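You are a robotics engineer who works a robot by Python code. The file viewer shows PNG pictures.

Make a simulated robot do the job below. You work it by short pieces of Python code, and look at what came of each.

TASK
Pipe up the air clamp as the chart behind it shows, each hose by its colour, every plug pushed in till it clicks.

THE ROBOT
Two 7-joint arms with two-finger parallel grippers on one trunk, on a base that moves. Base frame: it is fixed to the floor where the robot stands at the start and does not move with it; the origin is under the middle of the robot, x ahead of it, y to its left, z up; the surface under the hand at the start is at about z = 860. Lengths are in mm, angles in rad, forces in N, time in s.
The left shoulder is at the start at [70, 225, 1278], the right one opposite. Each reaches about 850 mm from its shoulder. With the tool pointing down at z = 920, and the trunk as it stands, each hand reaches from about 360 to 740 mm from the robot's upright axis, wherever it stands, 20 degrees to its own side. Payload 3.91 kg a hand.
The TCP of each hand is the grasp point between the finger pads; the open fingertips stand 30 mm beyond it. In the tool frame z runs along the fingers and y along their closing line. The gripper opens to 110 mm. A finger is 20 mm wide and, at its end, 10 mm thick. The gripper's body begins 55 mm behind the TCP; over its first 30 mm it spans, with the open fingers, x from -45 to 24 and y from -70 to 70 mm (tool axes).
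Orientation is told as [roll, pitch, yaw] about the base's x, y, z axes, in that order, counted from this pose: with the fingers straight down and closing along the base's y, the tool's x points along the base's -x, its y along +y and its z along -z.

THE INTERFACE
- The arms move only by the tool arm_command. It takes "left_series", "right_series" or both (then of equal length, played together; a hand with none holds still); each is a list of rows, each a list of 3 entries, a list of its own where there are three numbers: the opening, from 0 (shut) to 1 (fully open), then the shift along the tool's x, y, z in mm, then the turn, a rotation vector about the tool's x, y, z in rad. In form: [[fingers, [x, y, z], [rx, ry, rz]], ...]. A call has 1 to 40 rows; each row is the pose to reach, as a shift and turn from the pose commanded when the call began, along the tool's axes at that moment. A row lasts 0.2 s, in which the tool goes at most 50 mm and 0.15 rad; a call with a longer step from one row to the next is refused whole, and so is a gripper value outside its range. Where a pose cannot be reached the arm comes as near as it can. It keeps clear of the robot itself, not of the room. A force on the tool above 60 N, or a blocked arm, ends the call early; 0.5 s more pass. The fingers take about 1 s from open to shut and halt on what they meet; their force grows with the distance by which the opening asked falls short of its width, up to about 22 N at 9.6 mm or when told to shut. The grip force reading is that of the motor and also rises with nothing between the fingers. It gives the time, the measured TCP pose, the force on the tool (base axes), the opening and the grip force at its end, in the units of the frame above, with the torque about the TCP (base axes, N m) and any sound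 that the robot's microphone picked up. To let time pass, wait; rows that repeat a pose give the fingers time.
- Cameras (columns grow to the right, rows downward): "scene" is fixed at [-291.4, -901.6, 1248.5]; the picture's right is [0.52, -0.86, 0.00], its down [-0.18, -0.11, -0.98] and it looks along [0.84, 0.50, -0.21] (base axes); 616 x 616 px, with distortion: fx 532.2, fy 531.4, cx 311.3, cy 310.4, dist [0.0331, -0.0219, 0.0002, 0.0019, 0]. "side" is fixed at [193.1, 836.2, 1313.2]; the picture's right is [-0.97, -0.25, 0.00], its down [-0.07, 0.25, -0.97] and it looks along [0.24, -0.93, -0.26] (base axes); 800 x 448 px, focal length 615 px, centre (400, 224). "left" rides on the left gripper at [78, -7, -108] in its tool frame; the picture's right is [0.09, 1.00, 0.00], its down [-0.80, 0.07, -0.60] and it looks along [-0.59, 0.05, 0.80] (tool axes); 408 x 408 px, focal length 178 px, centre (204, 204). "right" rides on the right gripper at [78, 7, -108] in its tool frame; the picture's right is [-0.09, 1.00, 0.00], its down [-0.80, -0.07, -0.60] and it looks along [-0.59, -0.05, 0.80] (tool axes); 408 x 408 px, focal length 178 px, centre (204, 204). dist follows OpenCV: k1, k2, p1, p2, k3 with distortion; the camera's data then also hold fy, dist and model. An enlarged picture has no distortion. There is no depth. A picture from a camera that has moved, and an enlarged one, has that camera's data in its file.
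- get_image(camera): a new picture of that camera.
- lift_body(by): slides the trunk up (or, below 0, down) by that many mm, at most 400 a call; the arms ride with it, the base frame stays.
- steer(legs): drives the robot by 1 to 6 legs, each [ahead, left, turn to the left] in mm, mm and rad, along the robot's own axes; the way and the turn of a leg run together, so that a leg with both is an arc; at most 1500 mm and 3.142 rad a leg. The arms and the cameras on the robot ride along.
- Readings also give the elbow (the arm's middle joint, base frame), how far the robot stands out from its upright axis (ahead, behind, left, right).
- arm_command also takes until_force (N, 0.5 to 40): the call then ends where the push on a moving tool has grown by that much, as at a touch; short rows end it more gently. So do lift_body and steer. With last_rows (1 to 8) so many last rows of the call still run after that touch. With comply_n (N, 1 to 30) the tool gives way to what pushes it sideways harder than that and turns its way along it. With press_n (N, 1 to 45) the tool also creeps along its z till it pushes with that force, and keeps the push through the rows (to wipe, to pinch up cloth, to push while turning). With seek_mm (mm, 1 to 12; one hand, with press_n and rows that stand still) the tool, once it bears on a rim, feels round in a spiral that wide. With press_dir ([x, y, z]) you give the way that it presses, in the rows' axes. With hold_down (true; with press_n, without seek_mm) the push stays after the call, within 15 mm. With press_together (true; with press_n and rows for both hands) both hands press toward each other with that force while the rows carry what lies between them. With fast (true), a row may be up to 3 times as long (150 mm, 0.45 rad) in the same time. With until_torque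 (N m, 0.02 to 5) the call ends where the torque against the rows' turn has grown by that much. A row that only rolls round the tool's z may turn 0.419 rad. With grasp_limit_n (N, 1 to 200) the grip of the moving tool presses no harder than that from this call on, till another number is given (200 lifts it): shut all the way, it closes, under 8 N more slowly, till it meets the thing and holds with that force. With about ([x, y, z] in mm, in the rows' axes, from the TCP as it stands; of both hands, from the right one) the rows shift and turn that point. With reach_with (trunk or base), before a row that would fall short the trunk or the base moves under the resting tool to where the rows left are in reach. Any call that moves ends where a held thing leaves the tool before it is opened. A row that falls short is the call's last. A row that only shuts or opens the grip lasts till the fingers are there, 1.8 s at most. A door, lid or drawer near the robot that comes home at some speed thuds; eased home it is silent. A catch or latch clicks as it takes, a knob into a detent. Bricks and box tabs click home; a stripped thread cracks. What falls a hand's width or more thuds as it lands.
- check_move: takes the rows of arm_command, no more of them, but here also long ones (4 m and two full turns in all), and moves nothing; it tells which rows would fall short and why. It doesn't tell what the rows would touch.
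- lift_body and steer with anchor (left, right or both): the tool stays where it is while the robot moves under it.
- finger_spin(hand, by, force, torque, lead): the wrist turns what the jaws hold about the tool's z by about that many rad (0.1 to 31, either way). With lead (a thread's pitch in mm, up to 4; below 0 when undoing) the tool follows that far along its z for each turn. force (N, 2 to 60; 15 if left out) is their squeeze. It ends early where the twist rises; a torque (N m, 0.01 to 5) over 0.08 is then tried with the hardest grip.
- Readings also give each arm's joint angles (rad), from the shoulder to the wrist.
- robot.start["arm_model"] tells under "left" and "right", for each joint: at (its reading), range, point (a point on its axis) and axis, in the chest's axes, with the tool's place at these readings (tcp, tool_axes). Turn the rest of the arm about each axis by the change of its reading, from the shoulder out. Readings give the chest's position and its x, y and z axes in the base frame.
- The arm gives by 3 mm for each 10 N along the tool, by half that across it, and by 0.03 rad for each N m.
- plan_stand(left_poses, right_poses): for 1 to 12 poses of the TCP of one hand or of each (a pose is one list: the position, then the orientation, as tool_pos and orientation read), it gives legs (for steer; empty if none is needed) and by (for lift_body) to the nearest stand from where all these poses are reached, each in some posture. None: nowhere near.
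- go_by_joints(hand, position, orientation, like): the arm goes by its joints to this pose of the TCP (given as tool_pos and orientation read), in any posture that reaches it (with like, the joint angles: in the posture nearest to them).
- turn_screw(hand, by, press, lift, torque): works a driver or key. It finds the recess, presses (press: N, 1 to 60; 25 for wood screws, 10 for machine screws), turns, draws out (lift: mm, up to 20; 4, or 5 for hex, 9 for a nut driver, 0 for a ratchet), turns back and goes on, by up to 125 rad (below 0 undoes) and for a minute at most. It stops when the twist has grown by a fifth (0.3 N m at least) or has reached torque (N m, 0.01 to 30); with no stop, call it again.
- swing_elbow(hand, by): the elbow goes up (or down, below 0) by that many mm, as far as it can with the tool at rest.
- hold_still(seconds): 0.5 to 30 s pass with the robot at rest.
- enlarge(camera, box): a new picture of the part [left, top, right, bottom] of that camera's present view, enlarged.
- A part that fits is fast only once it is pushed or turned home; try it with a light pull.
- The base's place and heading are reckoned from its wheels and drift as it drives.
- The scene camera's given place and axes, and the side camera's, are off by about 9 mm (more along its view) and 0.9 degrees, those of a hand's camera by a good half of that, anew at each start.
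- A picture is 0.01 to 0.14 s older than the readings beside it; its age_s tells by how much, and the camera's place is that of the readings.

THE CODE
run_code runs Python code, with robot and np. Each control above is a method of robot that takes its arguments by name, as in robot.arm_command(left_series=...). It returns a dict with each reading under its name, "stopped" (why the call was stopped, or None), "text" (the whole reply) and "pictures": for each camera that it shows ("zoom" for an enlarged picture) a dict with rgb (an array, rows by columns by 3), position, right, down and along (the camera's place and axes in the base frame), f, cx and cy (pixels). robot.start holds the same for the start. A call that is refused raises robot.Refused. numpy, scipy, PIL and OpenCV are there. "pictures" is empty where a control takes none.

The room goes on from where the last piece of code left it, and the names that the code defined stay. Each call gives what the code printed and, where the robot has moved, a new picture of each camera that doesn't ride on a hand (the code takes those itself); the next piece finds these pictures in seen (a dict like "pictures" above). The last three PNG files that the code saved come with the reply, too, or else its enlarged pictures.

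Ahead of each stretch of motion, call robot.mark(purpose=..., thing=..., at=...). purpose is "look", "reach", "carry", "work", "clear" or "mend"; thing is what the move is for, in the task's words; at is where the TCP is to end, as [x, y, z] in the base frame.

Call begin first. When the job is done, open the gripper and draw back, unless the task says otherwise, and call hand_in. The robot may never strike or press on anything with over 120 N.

Request:
begin()

```text
The code runs in /workdir/runs/start0.
time: 0.0
left_tool_pos: [492.8, -35.4, 1246.7]
left_orientation: [0.002, 0.001, 0.002]
left_contact_force: [-0.6, -0.1, -0.7]
left_ft_torque: [-0.01, -0.02, 0.0]
left_grip_width: 109.8
left_gripper_force: 0.1
left_joint angles: [2.681, -0.154, -2.445, 1.438, -0.525, 1.203, -2.948]
left_elbow: [216.1, 165.5, 1534.1]
right_tool_pos: [347.9, -374.5, 1265.0]
right_orientation: [0.002, 0.002, 0.0]
right_contact_force: [0.2, -0.2, -1.0]
right_ft_torque: [-0.01, 0.02, 0.0]
right_grip_width: 110.2
right_gripper_force: 0.0
right_joint angles: [0.175, 2.421, 0.162, 2.009, -1.464, 0.906, 2.056]
right_elbow: [50.9, -419.1, 1504.9]
trunk travel left (down, up): [-773.0, 167.0]
robot x, y, heading: [-2.5, 0.8, -0.001]
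stands out: [538.0, 265.0, 286.0, 502.0]
chest position: [4.5, -2.2, 1278.7]
chest axes: [[1.0, 0.0, -0.0031], [0.0, 1.0, 0.0019], [0.0031, -0.0019, 1.0]]
at 0 s; pictures: scene, side
```

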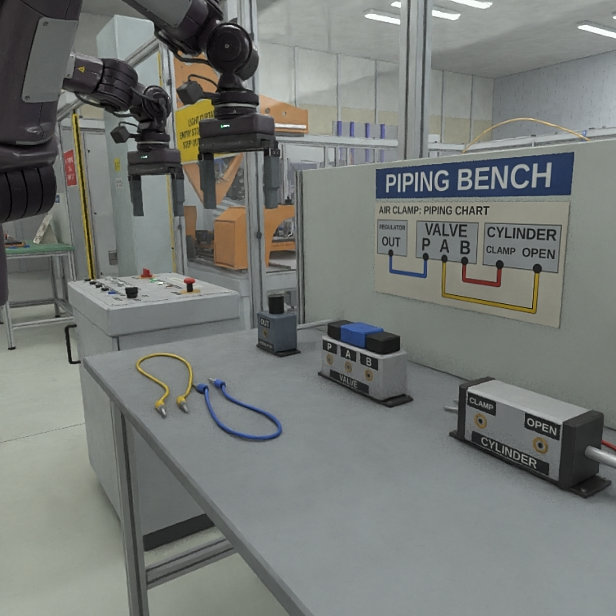

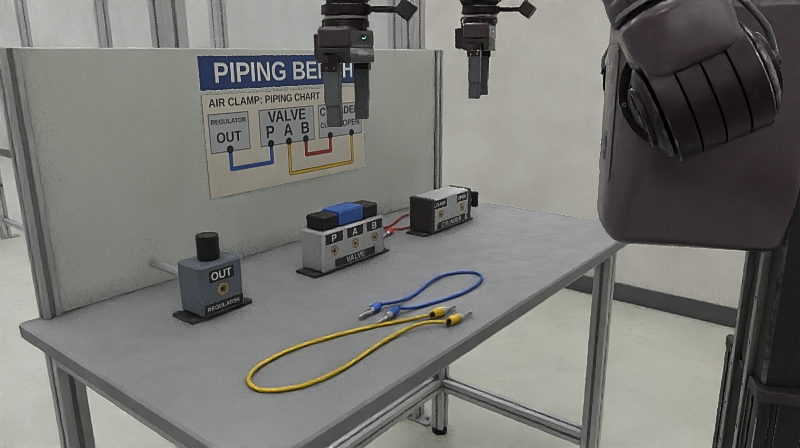

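```python
from PIL import Image
import json
print(robot.start.keys())
print(robot.start['arm_model'])
def save(p,name,scale=1):
    im=Image.fromarray(p['rgb'].astype(np.uint8))
    if scale!=1: im=im.resize((int(im.width*scale),int(im.height*scale)),Image.LANCZOS)
    im.save(name)
L0=robot.get_image(camera='left')['pictures']['left']
R0=robot.get_image(camera='right')['pictures']['right']
save(L0,'l.png',2);save(R0,'r.png',2)
z=robot.enlarge(camera='scene',box=[360,140,590,340])['pictures']['zoom']
save(z,'z.png')
print({k:v for k,v in z.items() if k!='rgb'}, z['rgb'].shape)
print({k:v for k,v in L0.items() if k!='rgb'})
print({k:v for k,v in robot.start['pictures']['scene'].items() if k!='rgb'})
```

```text
dict_keys(['stopped', 'text', 'time', 'left_tool_pos', 'left_orientation', 'left_contact_force', 'left_ft_torque', 'left_grip_width', 'left_gripper_force', 'left_joint angles', 'left_elbow', 'right_tool_pos', 'right_orientation', 'right_contact_force', 'right_ft_torque', 'right_grip_width', 'right_gripper_force', 'right_joint angles', 'right_elbow', 'trunk travel left (down, up)', 'robot x, y, heading', 'stands out', 'chest position', 'chest axes', 'pictures', 'arm_model'])
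{'left': {'at': [2.68065, -0.15429, -2.44556, 1.43833, -0.52604, 1.20323, -2.94821], 'range': [[-1.15192, 2.96706], [-0.40143, 2.56563], [-2.56563, 2.56563], [0.03491, 2.51327], [-1.46608, 1.46608], [-2.00713, 2.00713], [-3.00197, 3.00197]], 'point': [[66.1, 157.4, 0.1], [66.1, 227.4, 0.0], [105.4, 213.7, 79.8], [210.0, 169.1, 257.4], [415.5, -17.2, 189.0], [484.4, -30.8, 162.5], [484.6, -30.9, 107.5]], 'axis': [[0.0, -1.0, 0.0019], [-0.897, 0.0008, 0.4421], [-0.4368, 0.152, -0.8866], [0.6273, 0.7579, -0.1791], [-0.3479, 0.0669, -0.9352], [0.1926, 0.9813, -0.0014], [-0.0052, 0.0025, 1.0]], 'slides': [False, False, False, False, False, False, False], 'tcp': [485.3, -31.2, -27.5], 'tool_axes': [[-1.0, 0.0005, -0.0052], [0.0005, 1.0, -0.0025], [0.0052, -0.0025, -1.0]]}, 'right': {'at': [0.17523, 2.42147, 0.16162, 2.00957, -1.46433, 0.90495, 2.056], 'range': [[-1.15192, 2.96706], [-0.40143, 2.56563], [-2.56563, 2.56563], [0.03491, 2.51327], [-1.46608, 1.46608], [-2.00713, 2.00713], [-3.00197, 3.00197]], 'point': [[66.1, -152.6, 0.7], [66.1, -222.6, 0.8], [54.1, -281.9, 67.5], [45.1, -417.6, 228.7], [312.7, -317.5, 226.8], [340.4, -369.8, 180.8], [340.7, -370.0, 125.8]], 'axis': [[0.0, -1.0, 0.0019], [-0.9841, -0.0003, -0.1773], [-0.1333, -0.6581, 0.741], [-0.2738, 0.743, 0.6107], [0.2839, -0.5442, 0.7895], [0.8846, 0.4663, 0.0033], [0.0052, -0.0028, -1.0]], 'slides': [False, False, False, False, False, False, False], 'tcp': [341.4, -370.3, -9.2], 'tool_axes': [[-1.0, 0.0001, -0.0052], [0.0002, 1.0, -0.0028], [0.0052, -0.0028, -1.0]]}}
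{'position': array([-291.4, -901.6, 1248.5]), 'right': array([ 0.5166, -0.8562,  0.    ]), 'down': array([-0.1811, -0.1093, -0.9774]), 'along': array([ 0.8369,  0.5049, -0.2115]), 'f': 1441.5, 'cx': -131.3, 'cy': 498.1, 'age_s': 0.109} (616, 616, 3)
{'position': array([ 415.3,  -43.4, 1356.2]), 'right': array([-8.770e-02,  9.962e-01,  9.000e-04]), 'down': array([0.8014, 0.07  , 0.5941]), 'along': array([ 0.5917,  0.0528, -0.8044]), 'f': 177.5, 'cx': 204.0, 'cy': 204.0, 'age_s': 0.108}
{'position': array([-291.4, -901.6, 1248.5]), 'right': array([ 0.5166, -0.8562,  0.    ]), 'down': array([-0.1811, -0.1093, -0.9774]), 'along': array([ 0.8369,  0.5049, -0.2115]), 'f': 532.2, 'cx': 311.3, 'cy': 310.4, 'fy': 531.4, 'dist': array([ 0.0331, -0.0219,  0.0002,  0.0019,  0.    ]), 'model': 'radial', 'age_s': 0.109}
at 0 s; pictures: l.png, r.png, z.png
```

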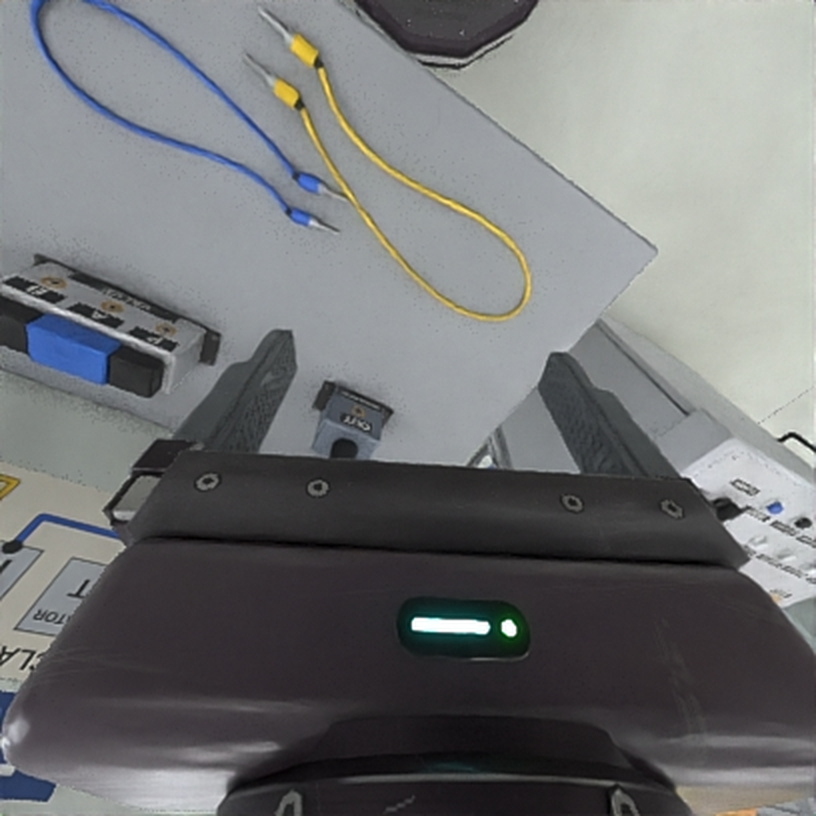

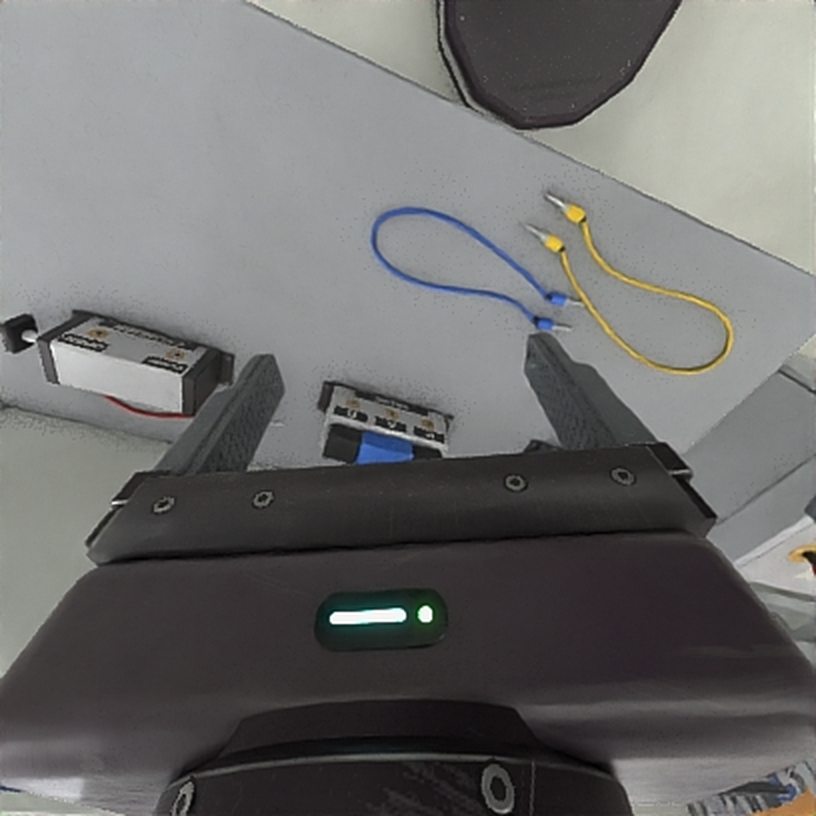

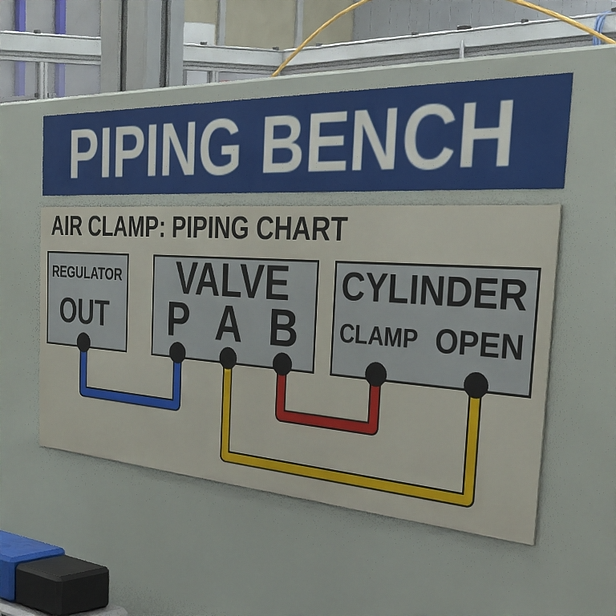

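```python
Z={}
def zoom(cam,box,name,scale=1):
    p=robot.enlarge(camera=cam,box=box)['pictures']['zoom']
    Z[name]=p
    save(p,name+'.png',scale)
    return p
zoom('side',[360,170,500,250],'s_cyl')
zoom('scene',[430,360,616,520],'c_cyl')
zoom('right',[0,130,150,260],'r_cyl',2)
print([ (k,v['rgb'].shape) for k,v in Z.items()])
```

```text
[('s_cyl', (448, 800, 3)), ('c_cyl', (616, 616, 3)), ('r_cyl', (408, 408, 3))]
at 0 s; pictures: s_cyl.png, c_cyl.png, r_cyl.png
```

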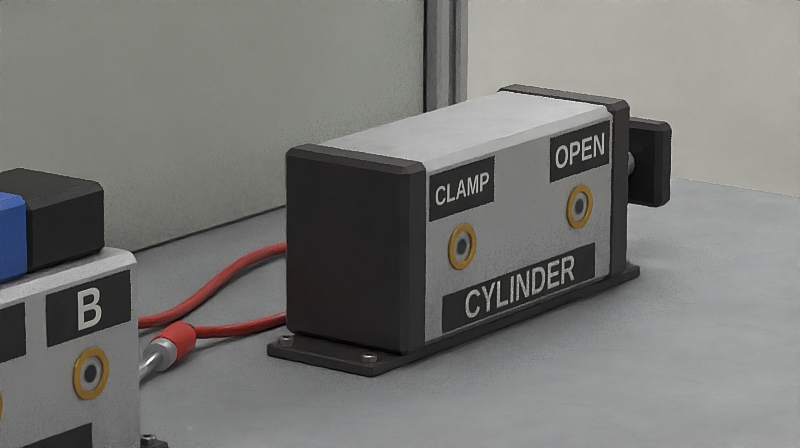

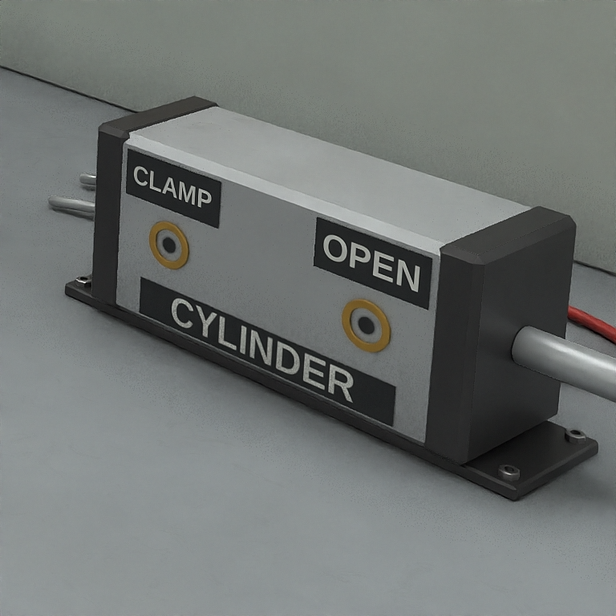

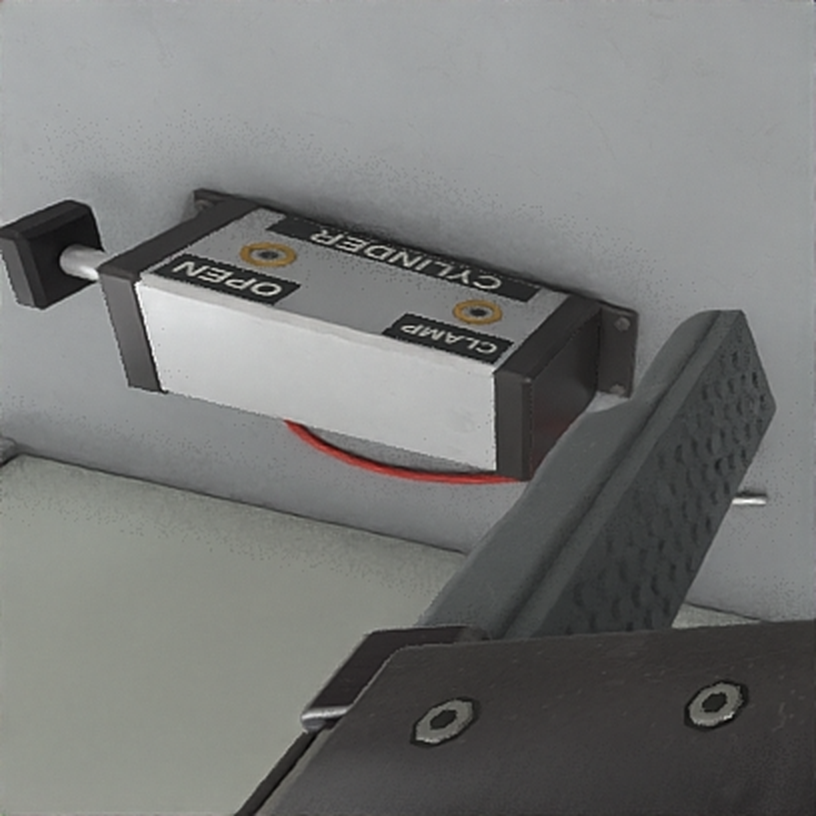

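```python
zoom('side',[280,195,420,285],'s_val')
zoom('scene',[310,310,420,420],'c_val')
zoom('left',[0,110,120,230],'l_val',2)
```

```text
at 0 s; pictures: s_val.png, c_val.png, l_val.png
```

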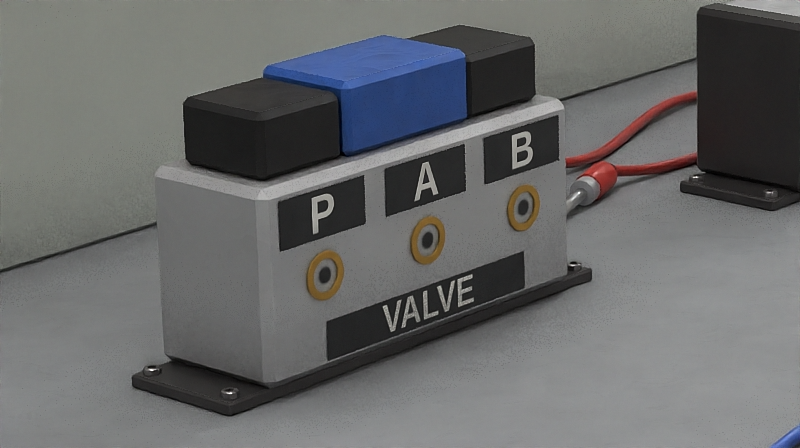

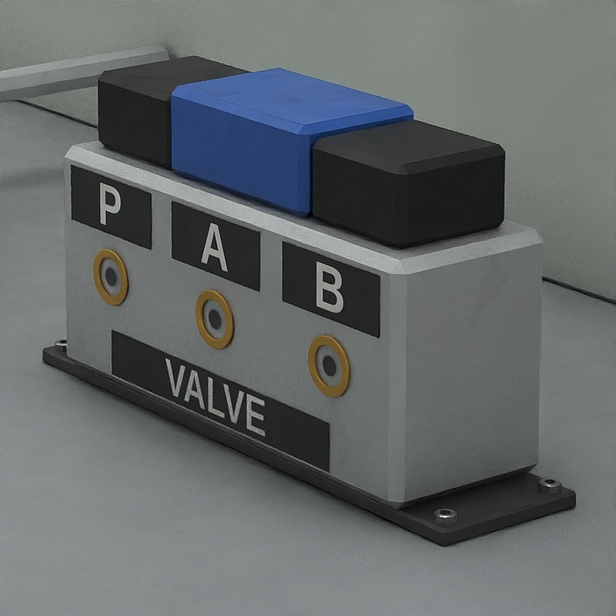

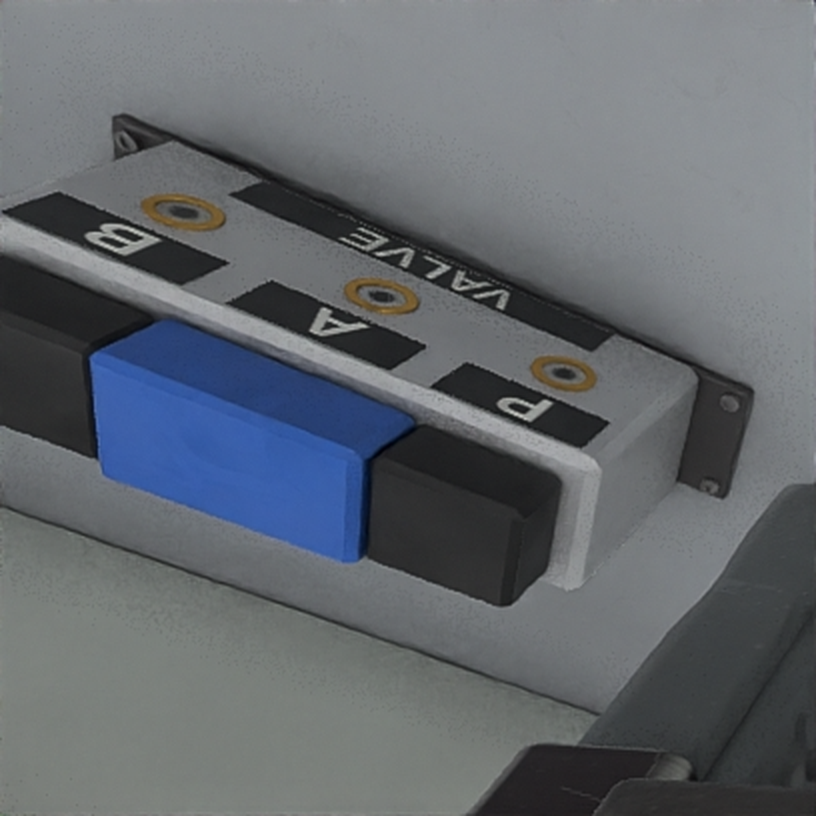

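```python
zoom('side',[130,225,300,330],'s_reg')
zoom('scene',[230,280,330,380],'c_reg')
zoom('left',[140,170,210,240],'l_reg',2)
```

```text
at 0 s; pictures: s_reg.png, c_reg.png, l_reg.png
```

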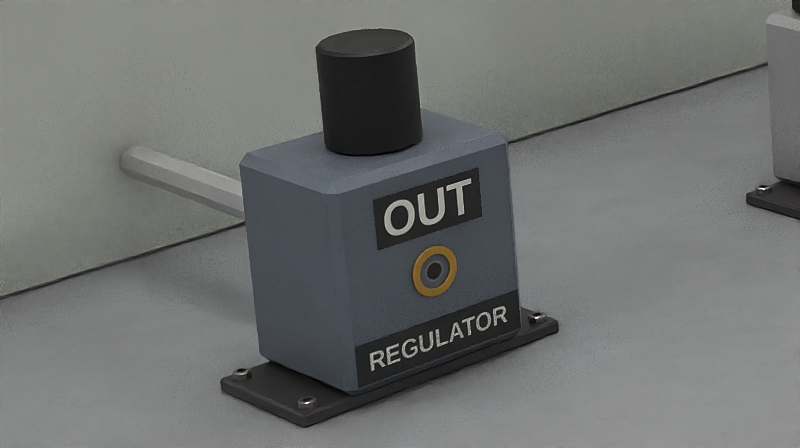

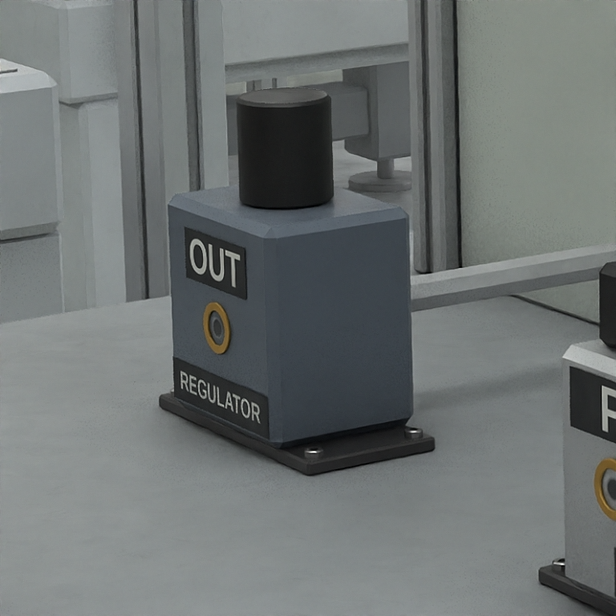

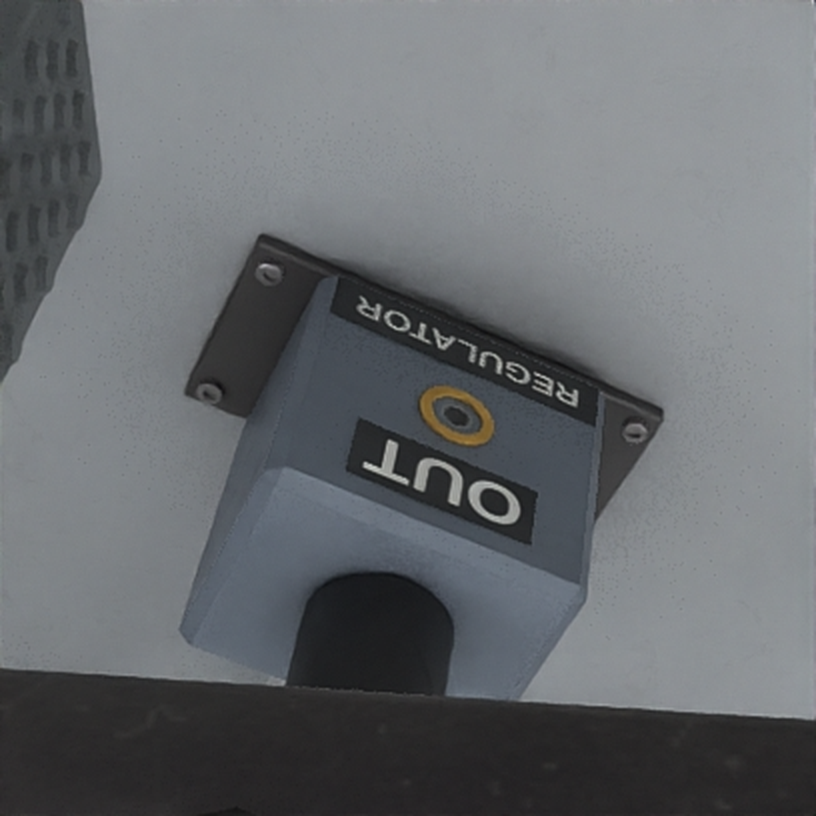

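```python
zoom('side',[345,275,485,350],'s_plug')
zoom('scene',[140,340,245,445],'c_plug')
zoom('left',[100,0,220,120],'l_plug',2)
```

```text
at 0 s; pictures: s_plug.png, c_plug.png, l_plug.png
```

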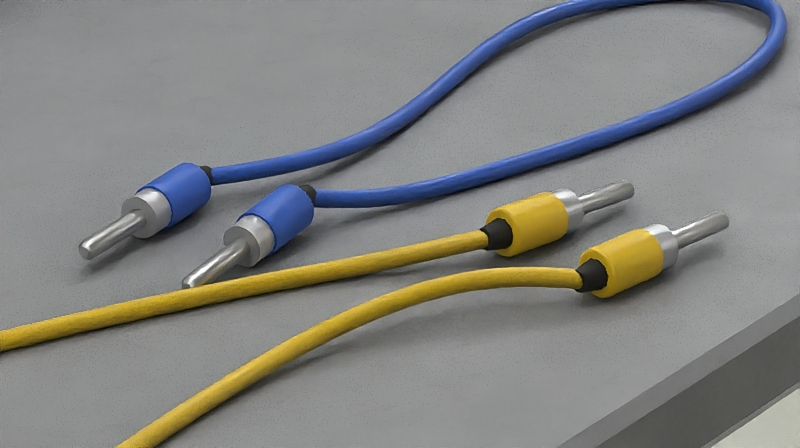

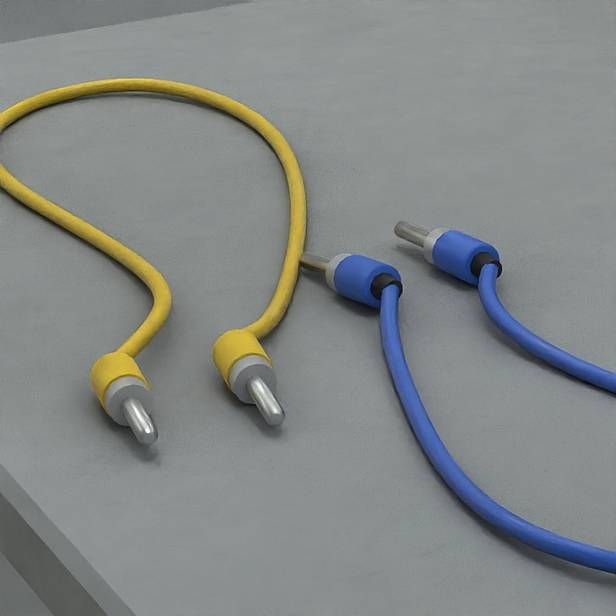

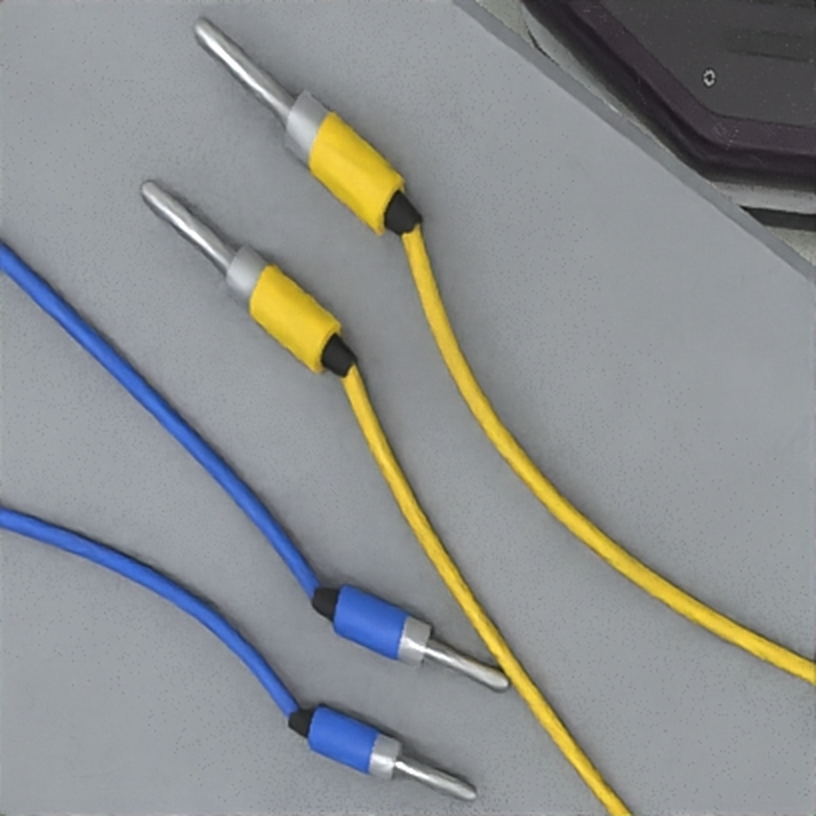

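```python
zoom('right',[235,88,320,173],'r_plug',2)
zoom('right',[155,170,235,250],'r_val',2)
```

```text
at 0 s; pictures: r_plug.png, r_val.png
```

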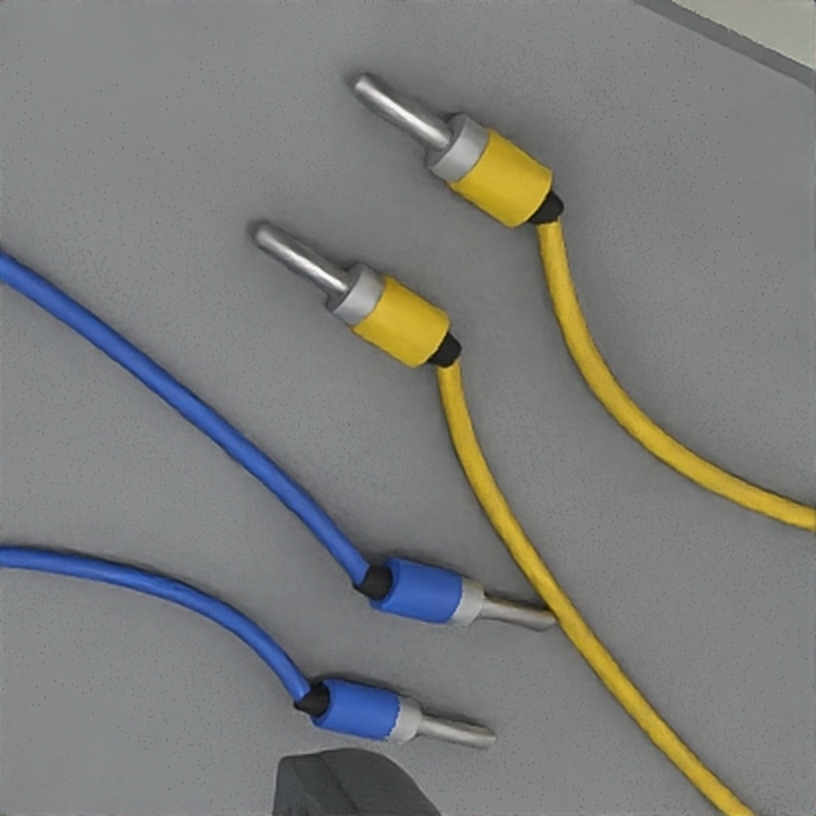

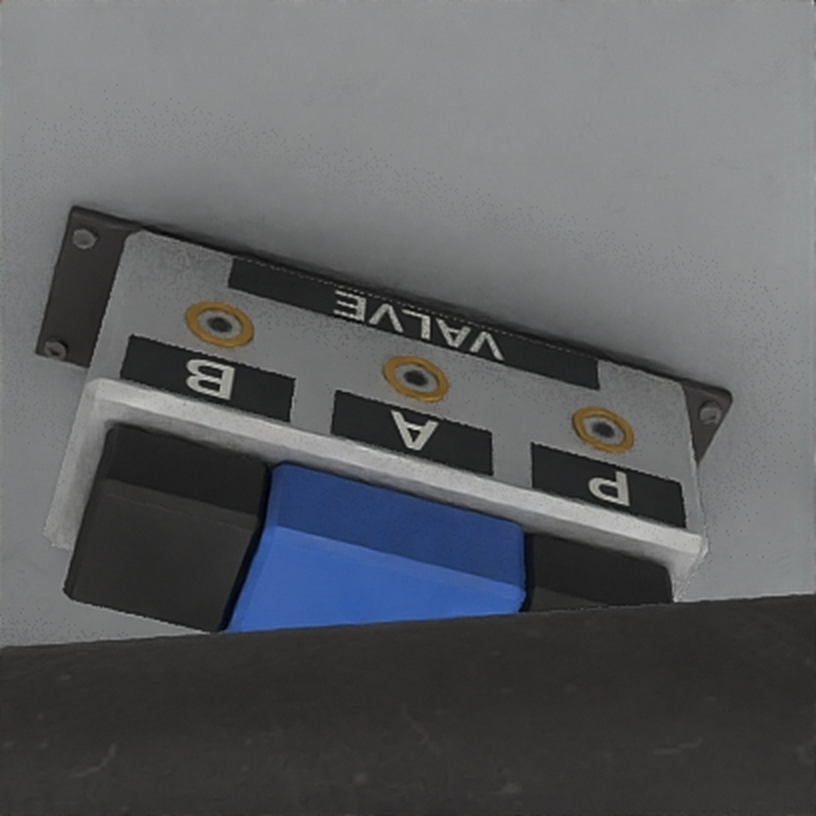

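```python
from scipy.spatial.transform import Rotation as Rot
from scipy.optimize import least_squares
import cv2
np.set_printoptions(precision=2,suppress=True,linewidth=160)
obs={
's_cyl':dict(CLAMP=(462,246),OPEN=(580,206),B=(91,373),cs_fl=(369,356),cs_bl=(286,339)),
'c_cyl':dict(CLAMP=(169,245),OPEN=(367,325),cs_fr=(510,470),cs_br=(576,433),cs_fl=(83,279)),
'r_cyl':dict(CLAMP=(478,312),OPEN=(268,255),cs_fl=(622,324),cs_bl=(617,391),cs_fr=(203,205)),
's_val':dict(P=(325,275),A=(427,240),B=(523,207),vs_fl=(230,391),vs_bl=(152,369),vs_fr=(575,264),cs_fl=(771,191),cs_bl=(697,176)),
'c_val':dict(P=(111,277),A=(215,319),B=(329,367),vs_fr=(446,514),vs_br=(550,483),vs_fl=(61,343)),
'l_val':dict(P=(563,374),A=(381,297),B=(184,212),vs_fl=(730,403),vs_bl=(710,487),vs_fr=(124,141)),
'r_val':dict(P=(603,429),A=(417,378),B=(220,324),vs_fl=(711,415),vs_fr=(84,239),vs_br=(55,351)),
's_reg':dict(OUT=(434,271),rs_fl=(307,401),rs_bl=(241,372),rs_fr=(538,315),vs_bl=(763,188)),
'c_reg':dict(OUT=(217,328),rs_fr=(314,452),rs_br=(414,431)),
'l_reg':dict(OUT=(457,415),rs_fl=(636,432),rs_fr=(269,274),rs_br=(208,393)),
's_plug':dict(b1t=(84,251),b1b=(211,175),b2t=(186,286),b2b=(314,197),y1t=(631,189),y1b=(484,238),y2t=(726,219),y2b=(579,279)),
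'c_plug':dict(b1t=(397,228),b1b=(489,268),b2b=(389,291),y1t=(276,419),y2t=(149,438)),
'l_plug':dict(b1t=(476,794),b1b=(294,720),b2t=(508,684),b2b=(317,599),y1t=(145,185),y1b=(349,366),y2t=(198,22),y2b=(413,223)),
'r_plug':dict(b1t=(495,739),b1b=(302,698),b2t=(558,620),b2b=(363,579),y1t=(257,231),y1b=(453,355),y2t=(356,82),y2b=(554,212)),
}
camof={'s':'side','c':'scene','l':'left','r':'right'}
scl={'s':1,'c':1,'l':2,'r':2}
def camR(p): return np.array([p['right'],p['down'],p['along']])
def proj(p,X,dp=np.zeros(3),dr=np.zeros(3)):
    Rm=camR(p)@Rot.from_rotvec(dr).as_matrix().T
    q=Rm@(np.array(X)-p['position']-dp)
    return np.array([p['cx']+p['f']*q[0]/q[2],p['cy']+p['f']*q[1]/q[2]])
def ray(p,uv,dp=np.zeros(3),dr=np.zeros(3)):
    Rm=camR(p)@Rot.from_rotvec(dr).as_matrix().T
    d=Rm.T@np.array([(uv[0]-p['cx'])/p['f'],(uv[1]-p['cy'])/p['f'],1]);
    return p['position']+dp,d/np.linalg.norm(d)
def tri(rays):
    A=np.zeros((3,3));b=np.zeros(3)
    for o,d in rays:
        M=np.eye(3)-np.outer(d,d);A+=M;b+=M@o
    return np.linalg.solve(A,b)
names=sorted({k for v in obs.values() for k in v})
names=[n for n in names if len({im[0] for im in obs if n in obs[im]})>=2]
X0={n:tri([ray(Z[im],np.array(obs[im][n])/scl[im[0]]) for im in obs if n in obs[im]]) for n in names}
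cams='sclr'
def res(x):
    r=[]
    C={c:x[6*i:6*i+6] for i,c in enumerate(cams)}
    P={n:x[24+3*i:27+3*i] for i,n in enumerate(names)}
    for im in obs:
        for n,uv in obs[im].items():
            if n in P:
                c=C[im[0]]
                r+=list((proj(Z[im],P[n],c[:3],c[3:])*scl[im[0]]-uv)/1.5)
    for c in cams:
        k=1 if c in 'sc' else 0.55
        r+=list(C[c][:3]/(6*k))+list(C[c][3:]/(0.01*k))
    return np.array(r)
x0=np.concatenate([np.zeros(24)]+[X0[n] for n in names])
s=least_squares(res,x0,loss='soft_l1',x_scale='jac')
CAM={c:s.x[6*i:6*i+6] for i,c in enumerate(cams)}
PT={n:s.x[24+3*i:27+3*i] for i,n in enumerate(names)}
for c in cams: print(c,CAM[c][:3],np.degrees(CAM[c][3:]))
for n in names: print(n,PT[n],X0[n])
print(np.sqrt(np.mean(s.fun**2)),np.abs(s.fun).max())
```

```text
s [ 1.07 -3.51 -4.46] [ 0.17 -0.21 -0.02]
c [-8.59 -3.16  1.18] [0.85 0.29 0.76]
l [ 1.01 -1.26 -0.74] [-0.15 -0.53 -0.17]
r [0.2  6.46 1.62] [0.38 0.25 0.24]
A [ 621.45 -414.6   908.43] [ 625.56 -426.73  904.97]
B [ 594.43 -473.94  908.4 ] [ 597.09 -486.04  907.31]
CLAMP [ 484.78 -715.68  909.5 ] [ 485.87 -728.43  912.94]
OPEN [ 443.46 -807.14  909.87] [ 443.76 -818.49  914.51]
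OUT [766.1  -95.3  907.02] [ 774.93 -105.6   900.32]
P [ 648.14 -355.52  908.2 ] [ 653.08 -367.45  904.05]
b1b [ 496.43 -187.32  867.14] [ 499.64 -198.13  863.36]
b1t [ 516.98 -123.49  865.2 ] [ 520.97 -133.91  860.8 ]
b2b [ 459.07 -174.47  868.52] [ 461.68 -185.25  865.14]
b2t [ 480.14 -110.63  863.42] [ 479.4  -115.69  862.79]
cs_bl [ 563.71 -688.26  866.74] [ 564.07 -698.08  870.83]
cs_fl [ 518.82 -666.9   867.55] [ 520.46 -680.79  870.45]
cs_fr [ 428.29 -864.82  868.64] [ 428.63 -875.74  873.79]
rs_br [ 796.34 -173.52  865.6 ] [ 812.42 -181.8   851.15]
rs_fl [800.27 -46.39 865.03] [793.33 -42.   869.37]
rs_fr [ 752.23 -153.4   865.35] [ 760.07 -164.52  858.75]
vs_bl [ 722.52 -335.48  865.81] [ 714.97 -325.46  874.27]
vs_br [ 629.03 -542.74  867.15] [ 634.83 -558.02  866.44]
vs_fl [ 677.94 -315.58  866.53] [ 683.39 -327.35  861.74]
vs_fr [ 584.45 -522.87  867.03] [ 587.   -535.1   864.85]
y1b [ 397.95 -158.24  867.72] [ 396.88 -163.3   867.9 ]
y1t [ 362.15 -215.1   864.44] [ 364.06 -225.67  862.17]
y2b [ 363.98 -137.04  866.81] [ 362.88 -141.94  867.18]
y2t [ 328.67 -194.03  866.15] [ 330.55 -204.38  864.15]
0.6852138966605721 4.150342292299229
at 0 s; pictures: none, as the robot has not moved
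```

```python
pp=np.array([PT[n] for n in ['OUT','P','A','B','CLAMP','OPEN']])
d=np.linalg.svd(pp-pp.mean(0))[2][0]; d*=np.sign(d[1])
TH=np.arctan2(d[1],d[0])-np.pi/2
print(np.degrees(TH),d)
U=np.array([np.cos(TH),np.sin(TH),0]);V=np.array([-np.sin(TH),np.cos(TH),0]);W=np.array([0,0,1.])
BR=np.array([U,V,W])
for n in names: print(n,BR@PT[n])
def onz(p,uv,z,c=None,sc=1):
    cc=CAM[c] if c else np.zeros(6)
    o,d=ray(p,np.array(uv)/sc,cc[:3],cc[3:]); return o+d*(z-o[2])/d[2]
S0=robot.start['pictures']['side']
print('wall',[BR@onz(Z['s_reg'],uv,857,'s') for uv in [(0,298),(765,66)]],[BR@onz(Z['r_cyl'],uv,860,'r',2) for uv in [(20,455),(460,552)]],[BR@onz(Z['c_cyl'],uv,860,'c') for uv in [(0,67),(600,272)]])
print('edge',[BR@onz(R0,uv,858,'r',2) for uv in [(250,0),(815,272)]],[BR@onz(L0,uv,858,'l',2) for uv in [(657,250),(340,0)]],[BR@onz(S0,uv,858,'s') for uv in [(20,323),(625,240)]])
print('red side',[BR@onz(Z['s_cyl'],uv,869,'s') for uv in [(141,375),(160,353),(190,332),(240,328),(285,317),(141,321),(180,311),(240,265),(285,246)]])
print('red scene',[BR@onz(Z['c_cyl'],uv,866,'c') for uv in [(50,203),(94,211),(81,180),(96,183),(570,313),(615,335)]])
print('red right',[BR@onz(Z['r_cyl'],uv,866,'r',2) for uv in [(767,498),(737,497),(288,422),(350,458),(440,477),(515,477)]])
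print('cyl top',BR@tri([ray(Z['s_cyl'],(425,165),CAM['s'][:3],CAM['s'][3:]),ray(Z['c_cyl'],(128,132),CAM['c'][:3],CAM['c'][3:])]))
print('valve top',BR@tri([ray(Z['s_val'],(343,84),CAM['s'][:3],CAM['s'][3:]),ray(Z['c_val'],(178,85),CAM['c'][:3],CAM['c'][3:])]))
print('robot',BR@np.array([0,0,0]),'left tcp',BR@robot.start['left_tool_pos'],'right tcp',BR@robot.start['right_tool_pos'])
for n in ['b1','b2','y1','y2']:
    d=BR@(PT[n+'t']-PT[n+'b']);print(n,np.linalg.norm(d),np.degrees(np.arctan2(d[1],d[0])))
zoom('side',[375,205,420,245],'s_red')
zoom('scene',[435,385,475,425],'c_red')
zoom('right',[90,180,170,250],'r_red',2)
```

```text
-24.387618614743452 [ 0.41  0.91 -0.  ]
A [ 737.19 -121.01  908.43]
B [ 737.09 -186.2   908.4 ]
CLAMP [ 737.03 -451.65  909.5 ]
OPEN [ 737.16 -552.01  909.87]
OUT [737.1  229.53 907.02]
P [737.11 -56.18 908.2 ]
b1b [529.48  34.38 867.14]
b1t [521.84 101.   865.2 ]
b2b [490.15  30.65 868.52]
b2t [482.98  97.5  863.42]
cs_bl [ 797.6  -394.09  866.74]
cs_fl [ 747.89 -393.18  867.55]
cs_fr [ 747.16 -610.81  868.64]
rs_br [796.93 170.78 865.6 ]
rs_fl [748.02 288.18 865.03]
rs_fr [748.45 170.88 865.35]
vs_bl [796.57  -7.21 865.81]
vs_br [ 797.01 -234.58  867.15]
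vs_fl [747.75  -7.5  866.53]
vs_fr [ 748.2  -234.89  867.03]
y1b [427.78  20.2  867.72]
y1t [418.66 -46.37 864.44]
y2b [388.09  25.48 866.81]
y2t [379.46 -41.01 866.15]
wall [array([979.38, 299.83, 857.  ]), array([ 980.52, -174.89,  857.  ])] [array([ 983.33, -760.29,  860.  ]), array([ 979.8 , -493.66,  860.  ])] [array([ 976.05, -117.14,  860.  ]), array([ 976.79, -526.28,  860.  ])]
edge [array([ 335.86, -399.16,  858.  ]), array([333.77, 378.54, 858.  ])] [array([338.39, 470.98, 858.  ]), array([337.06,  22.58, 858.  ])] [array([988.21, 480.13, 858.  ]), array([ 330.71, -685.16,  858.  ])]
red side [array([ 806.87, -299.49,  869.  ]), array([ 823.34, -332.44,  869.  ]), array([ 835.34, -368.75,  869.  ]), array([ 821.13, -388.8 ,  869.  ]), array([ 816.41, -417.42,  869.  ]), array([ 866.24, -369.34,  869.  ]), array([ 863.12, -394.76,  869.  ]), array([ 895.69, -481.61,  869.  ]), array([ 901.85, -526.57,  869.  ])]
red scene [array([ 810.91, -313.92,  866.  ]), array([ 821.65, -335.48,  866.  ]), array([ 850.27, -300.91,  866.  ]), array([ 853.6 , -308.89,  866.  ]), array([ 907.1, -548.3,  866. ]), array([ 901.56, -572.02,  866.  ])]
red right [array([ 853.52, -295.12,  866.  ]), array([ 859.28, -314.18,  866.  ]), array([ 891.13, -588.36,  866.  ]), array([ 909.11, -554.45,  866.  ]), array([ 906.61, -500.39,  866.  ]), array([ 890.36, -453.98,  866.  ])]
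cyl top [ 739.22 -423.18  954.33]
valve top [749.46 -82.73 986.73]
robot [0. 0. 0.] left tcp [ 463.45  171.24 1246.7 ] right tcp [ 471.49 -197.43 1265.  ]
b1 67.0837624238751 96.54417816554049
b2 67.4227124475527 96.12601556069987
y1 67.26848138483226 -97.80311141727962
y2 67.04679543895745 -97.39175956420256
at 0 s; pictures: s_red.png, c_red.png, r_red.png
```

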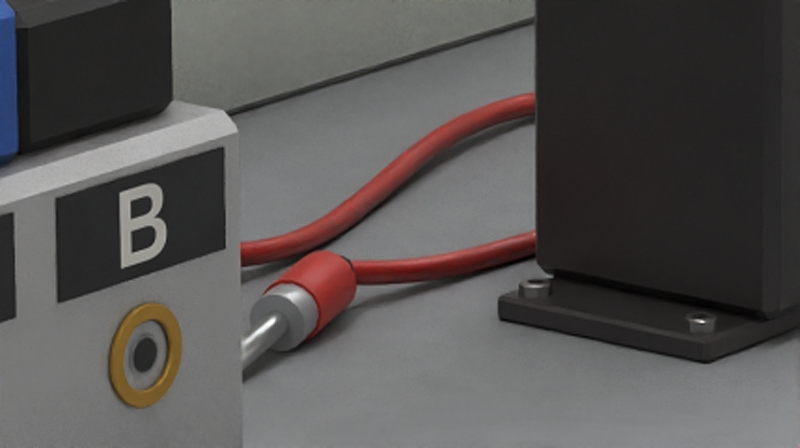

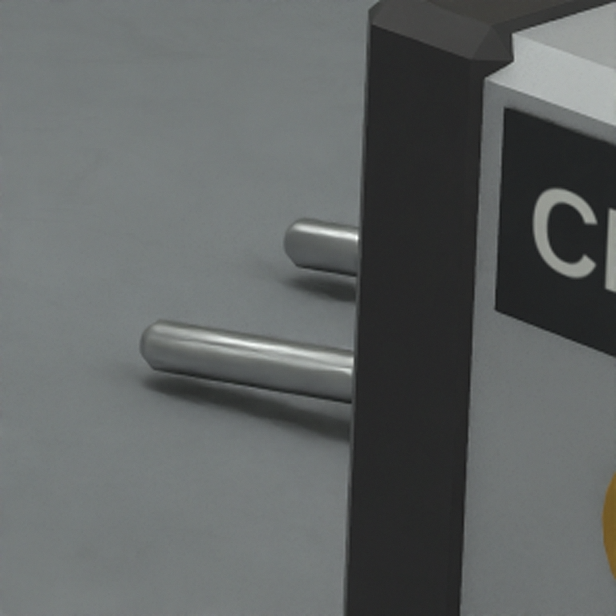

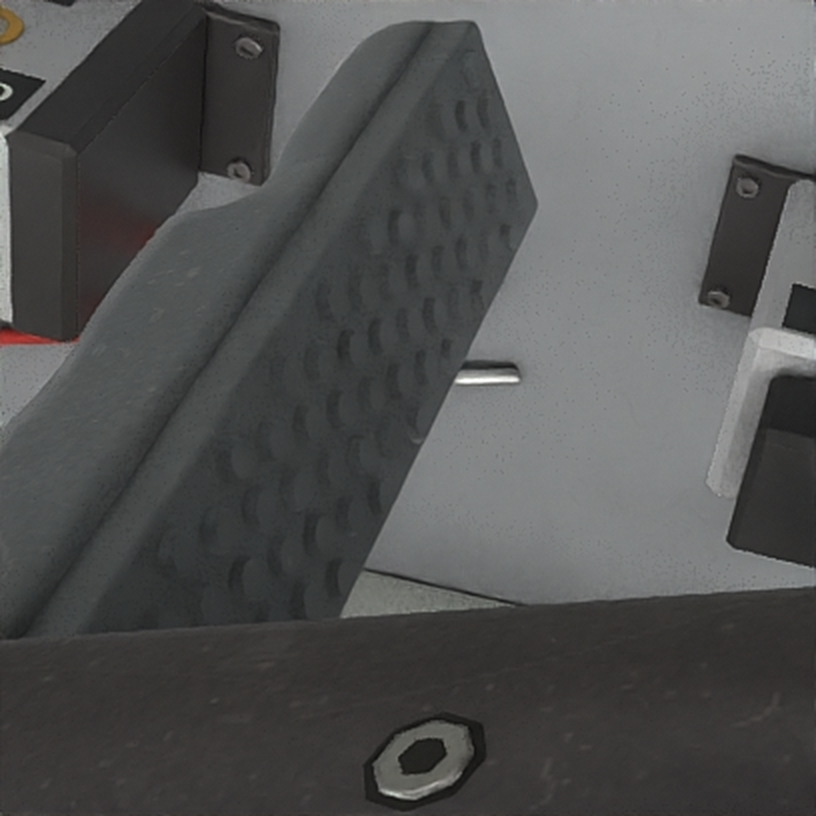

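```python
zoom('scene',[60,400,276,616],'c_under')
zoom('side',[420,230,800,448],'s_under')
zoom('side',[270,0,470,140],'s_grip')
```

```text
at 0 s; pictures: c_under.png, s_under.png, s_grip.png
```

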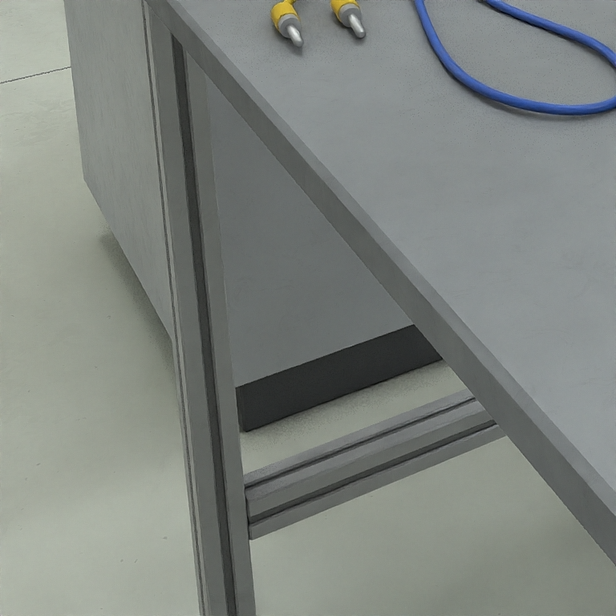

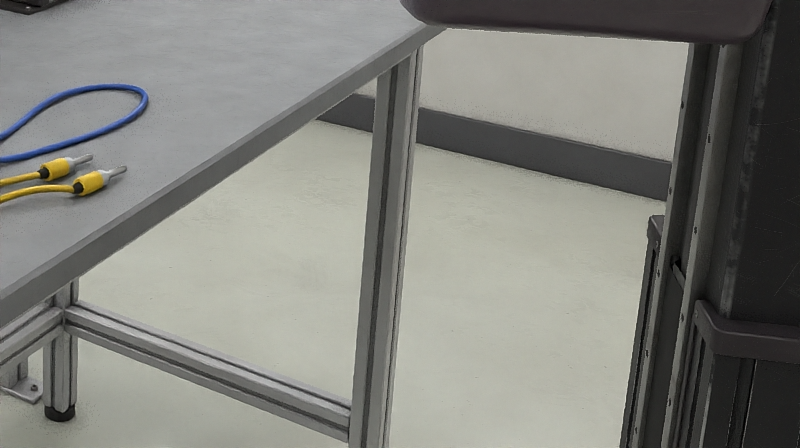

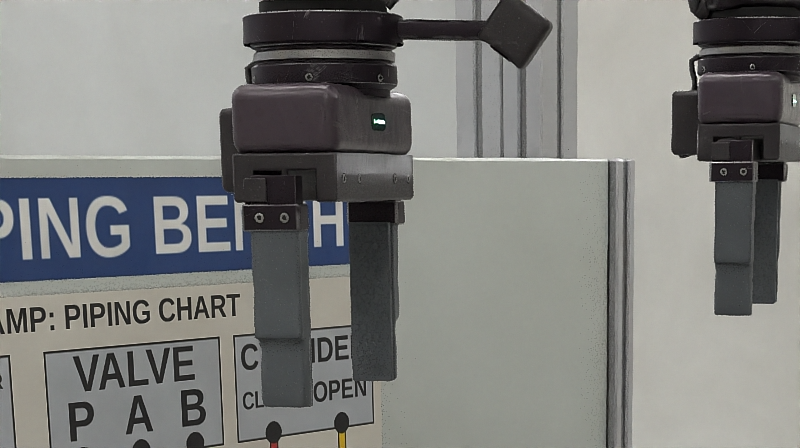

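```python
zoom('scene',[150,50,320,220],'c_gripR',1.5)
zoom('side',[410,0,590,105],'s_gripR',1.5)
zoom('scene',[90,90,220,220],'c_gripL',1.5)
```

```text
at 0 s; pictures: c_gripR.png, s_gripR.png, c_gripL.png
```

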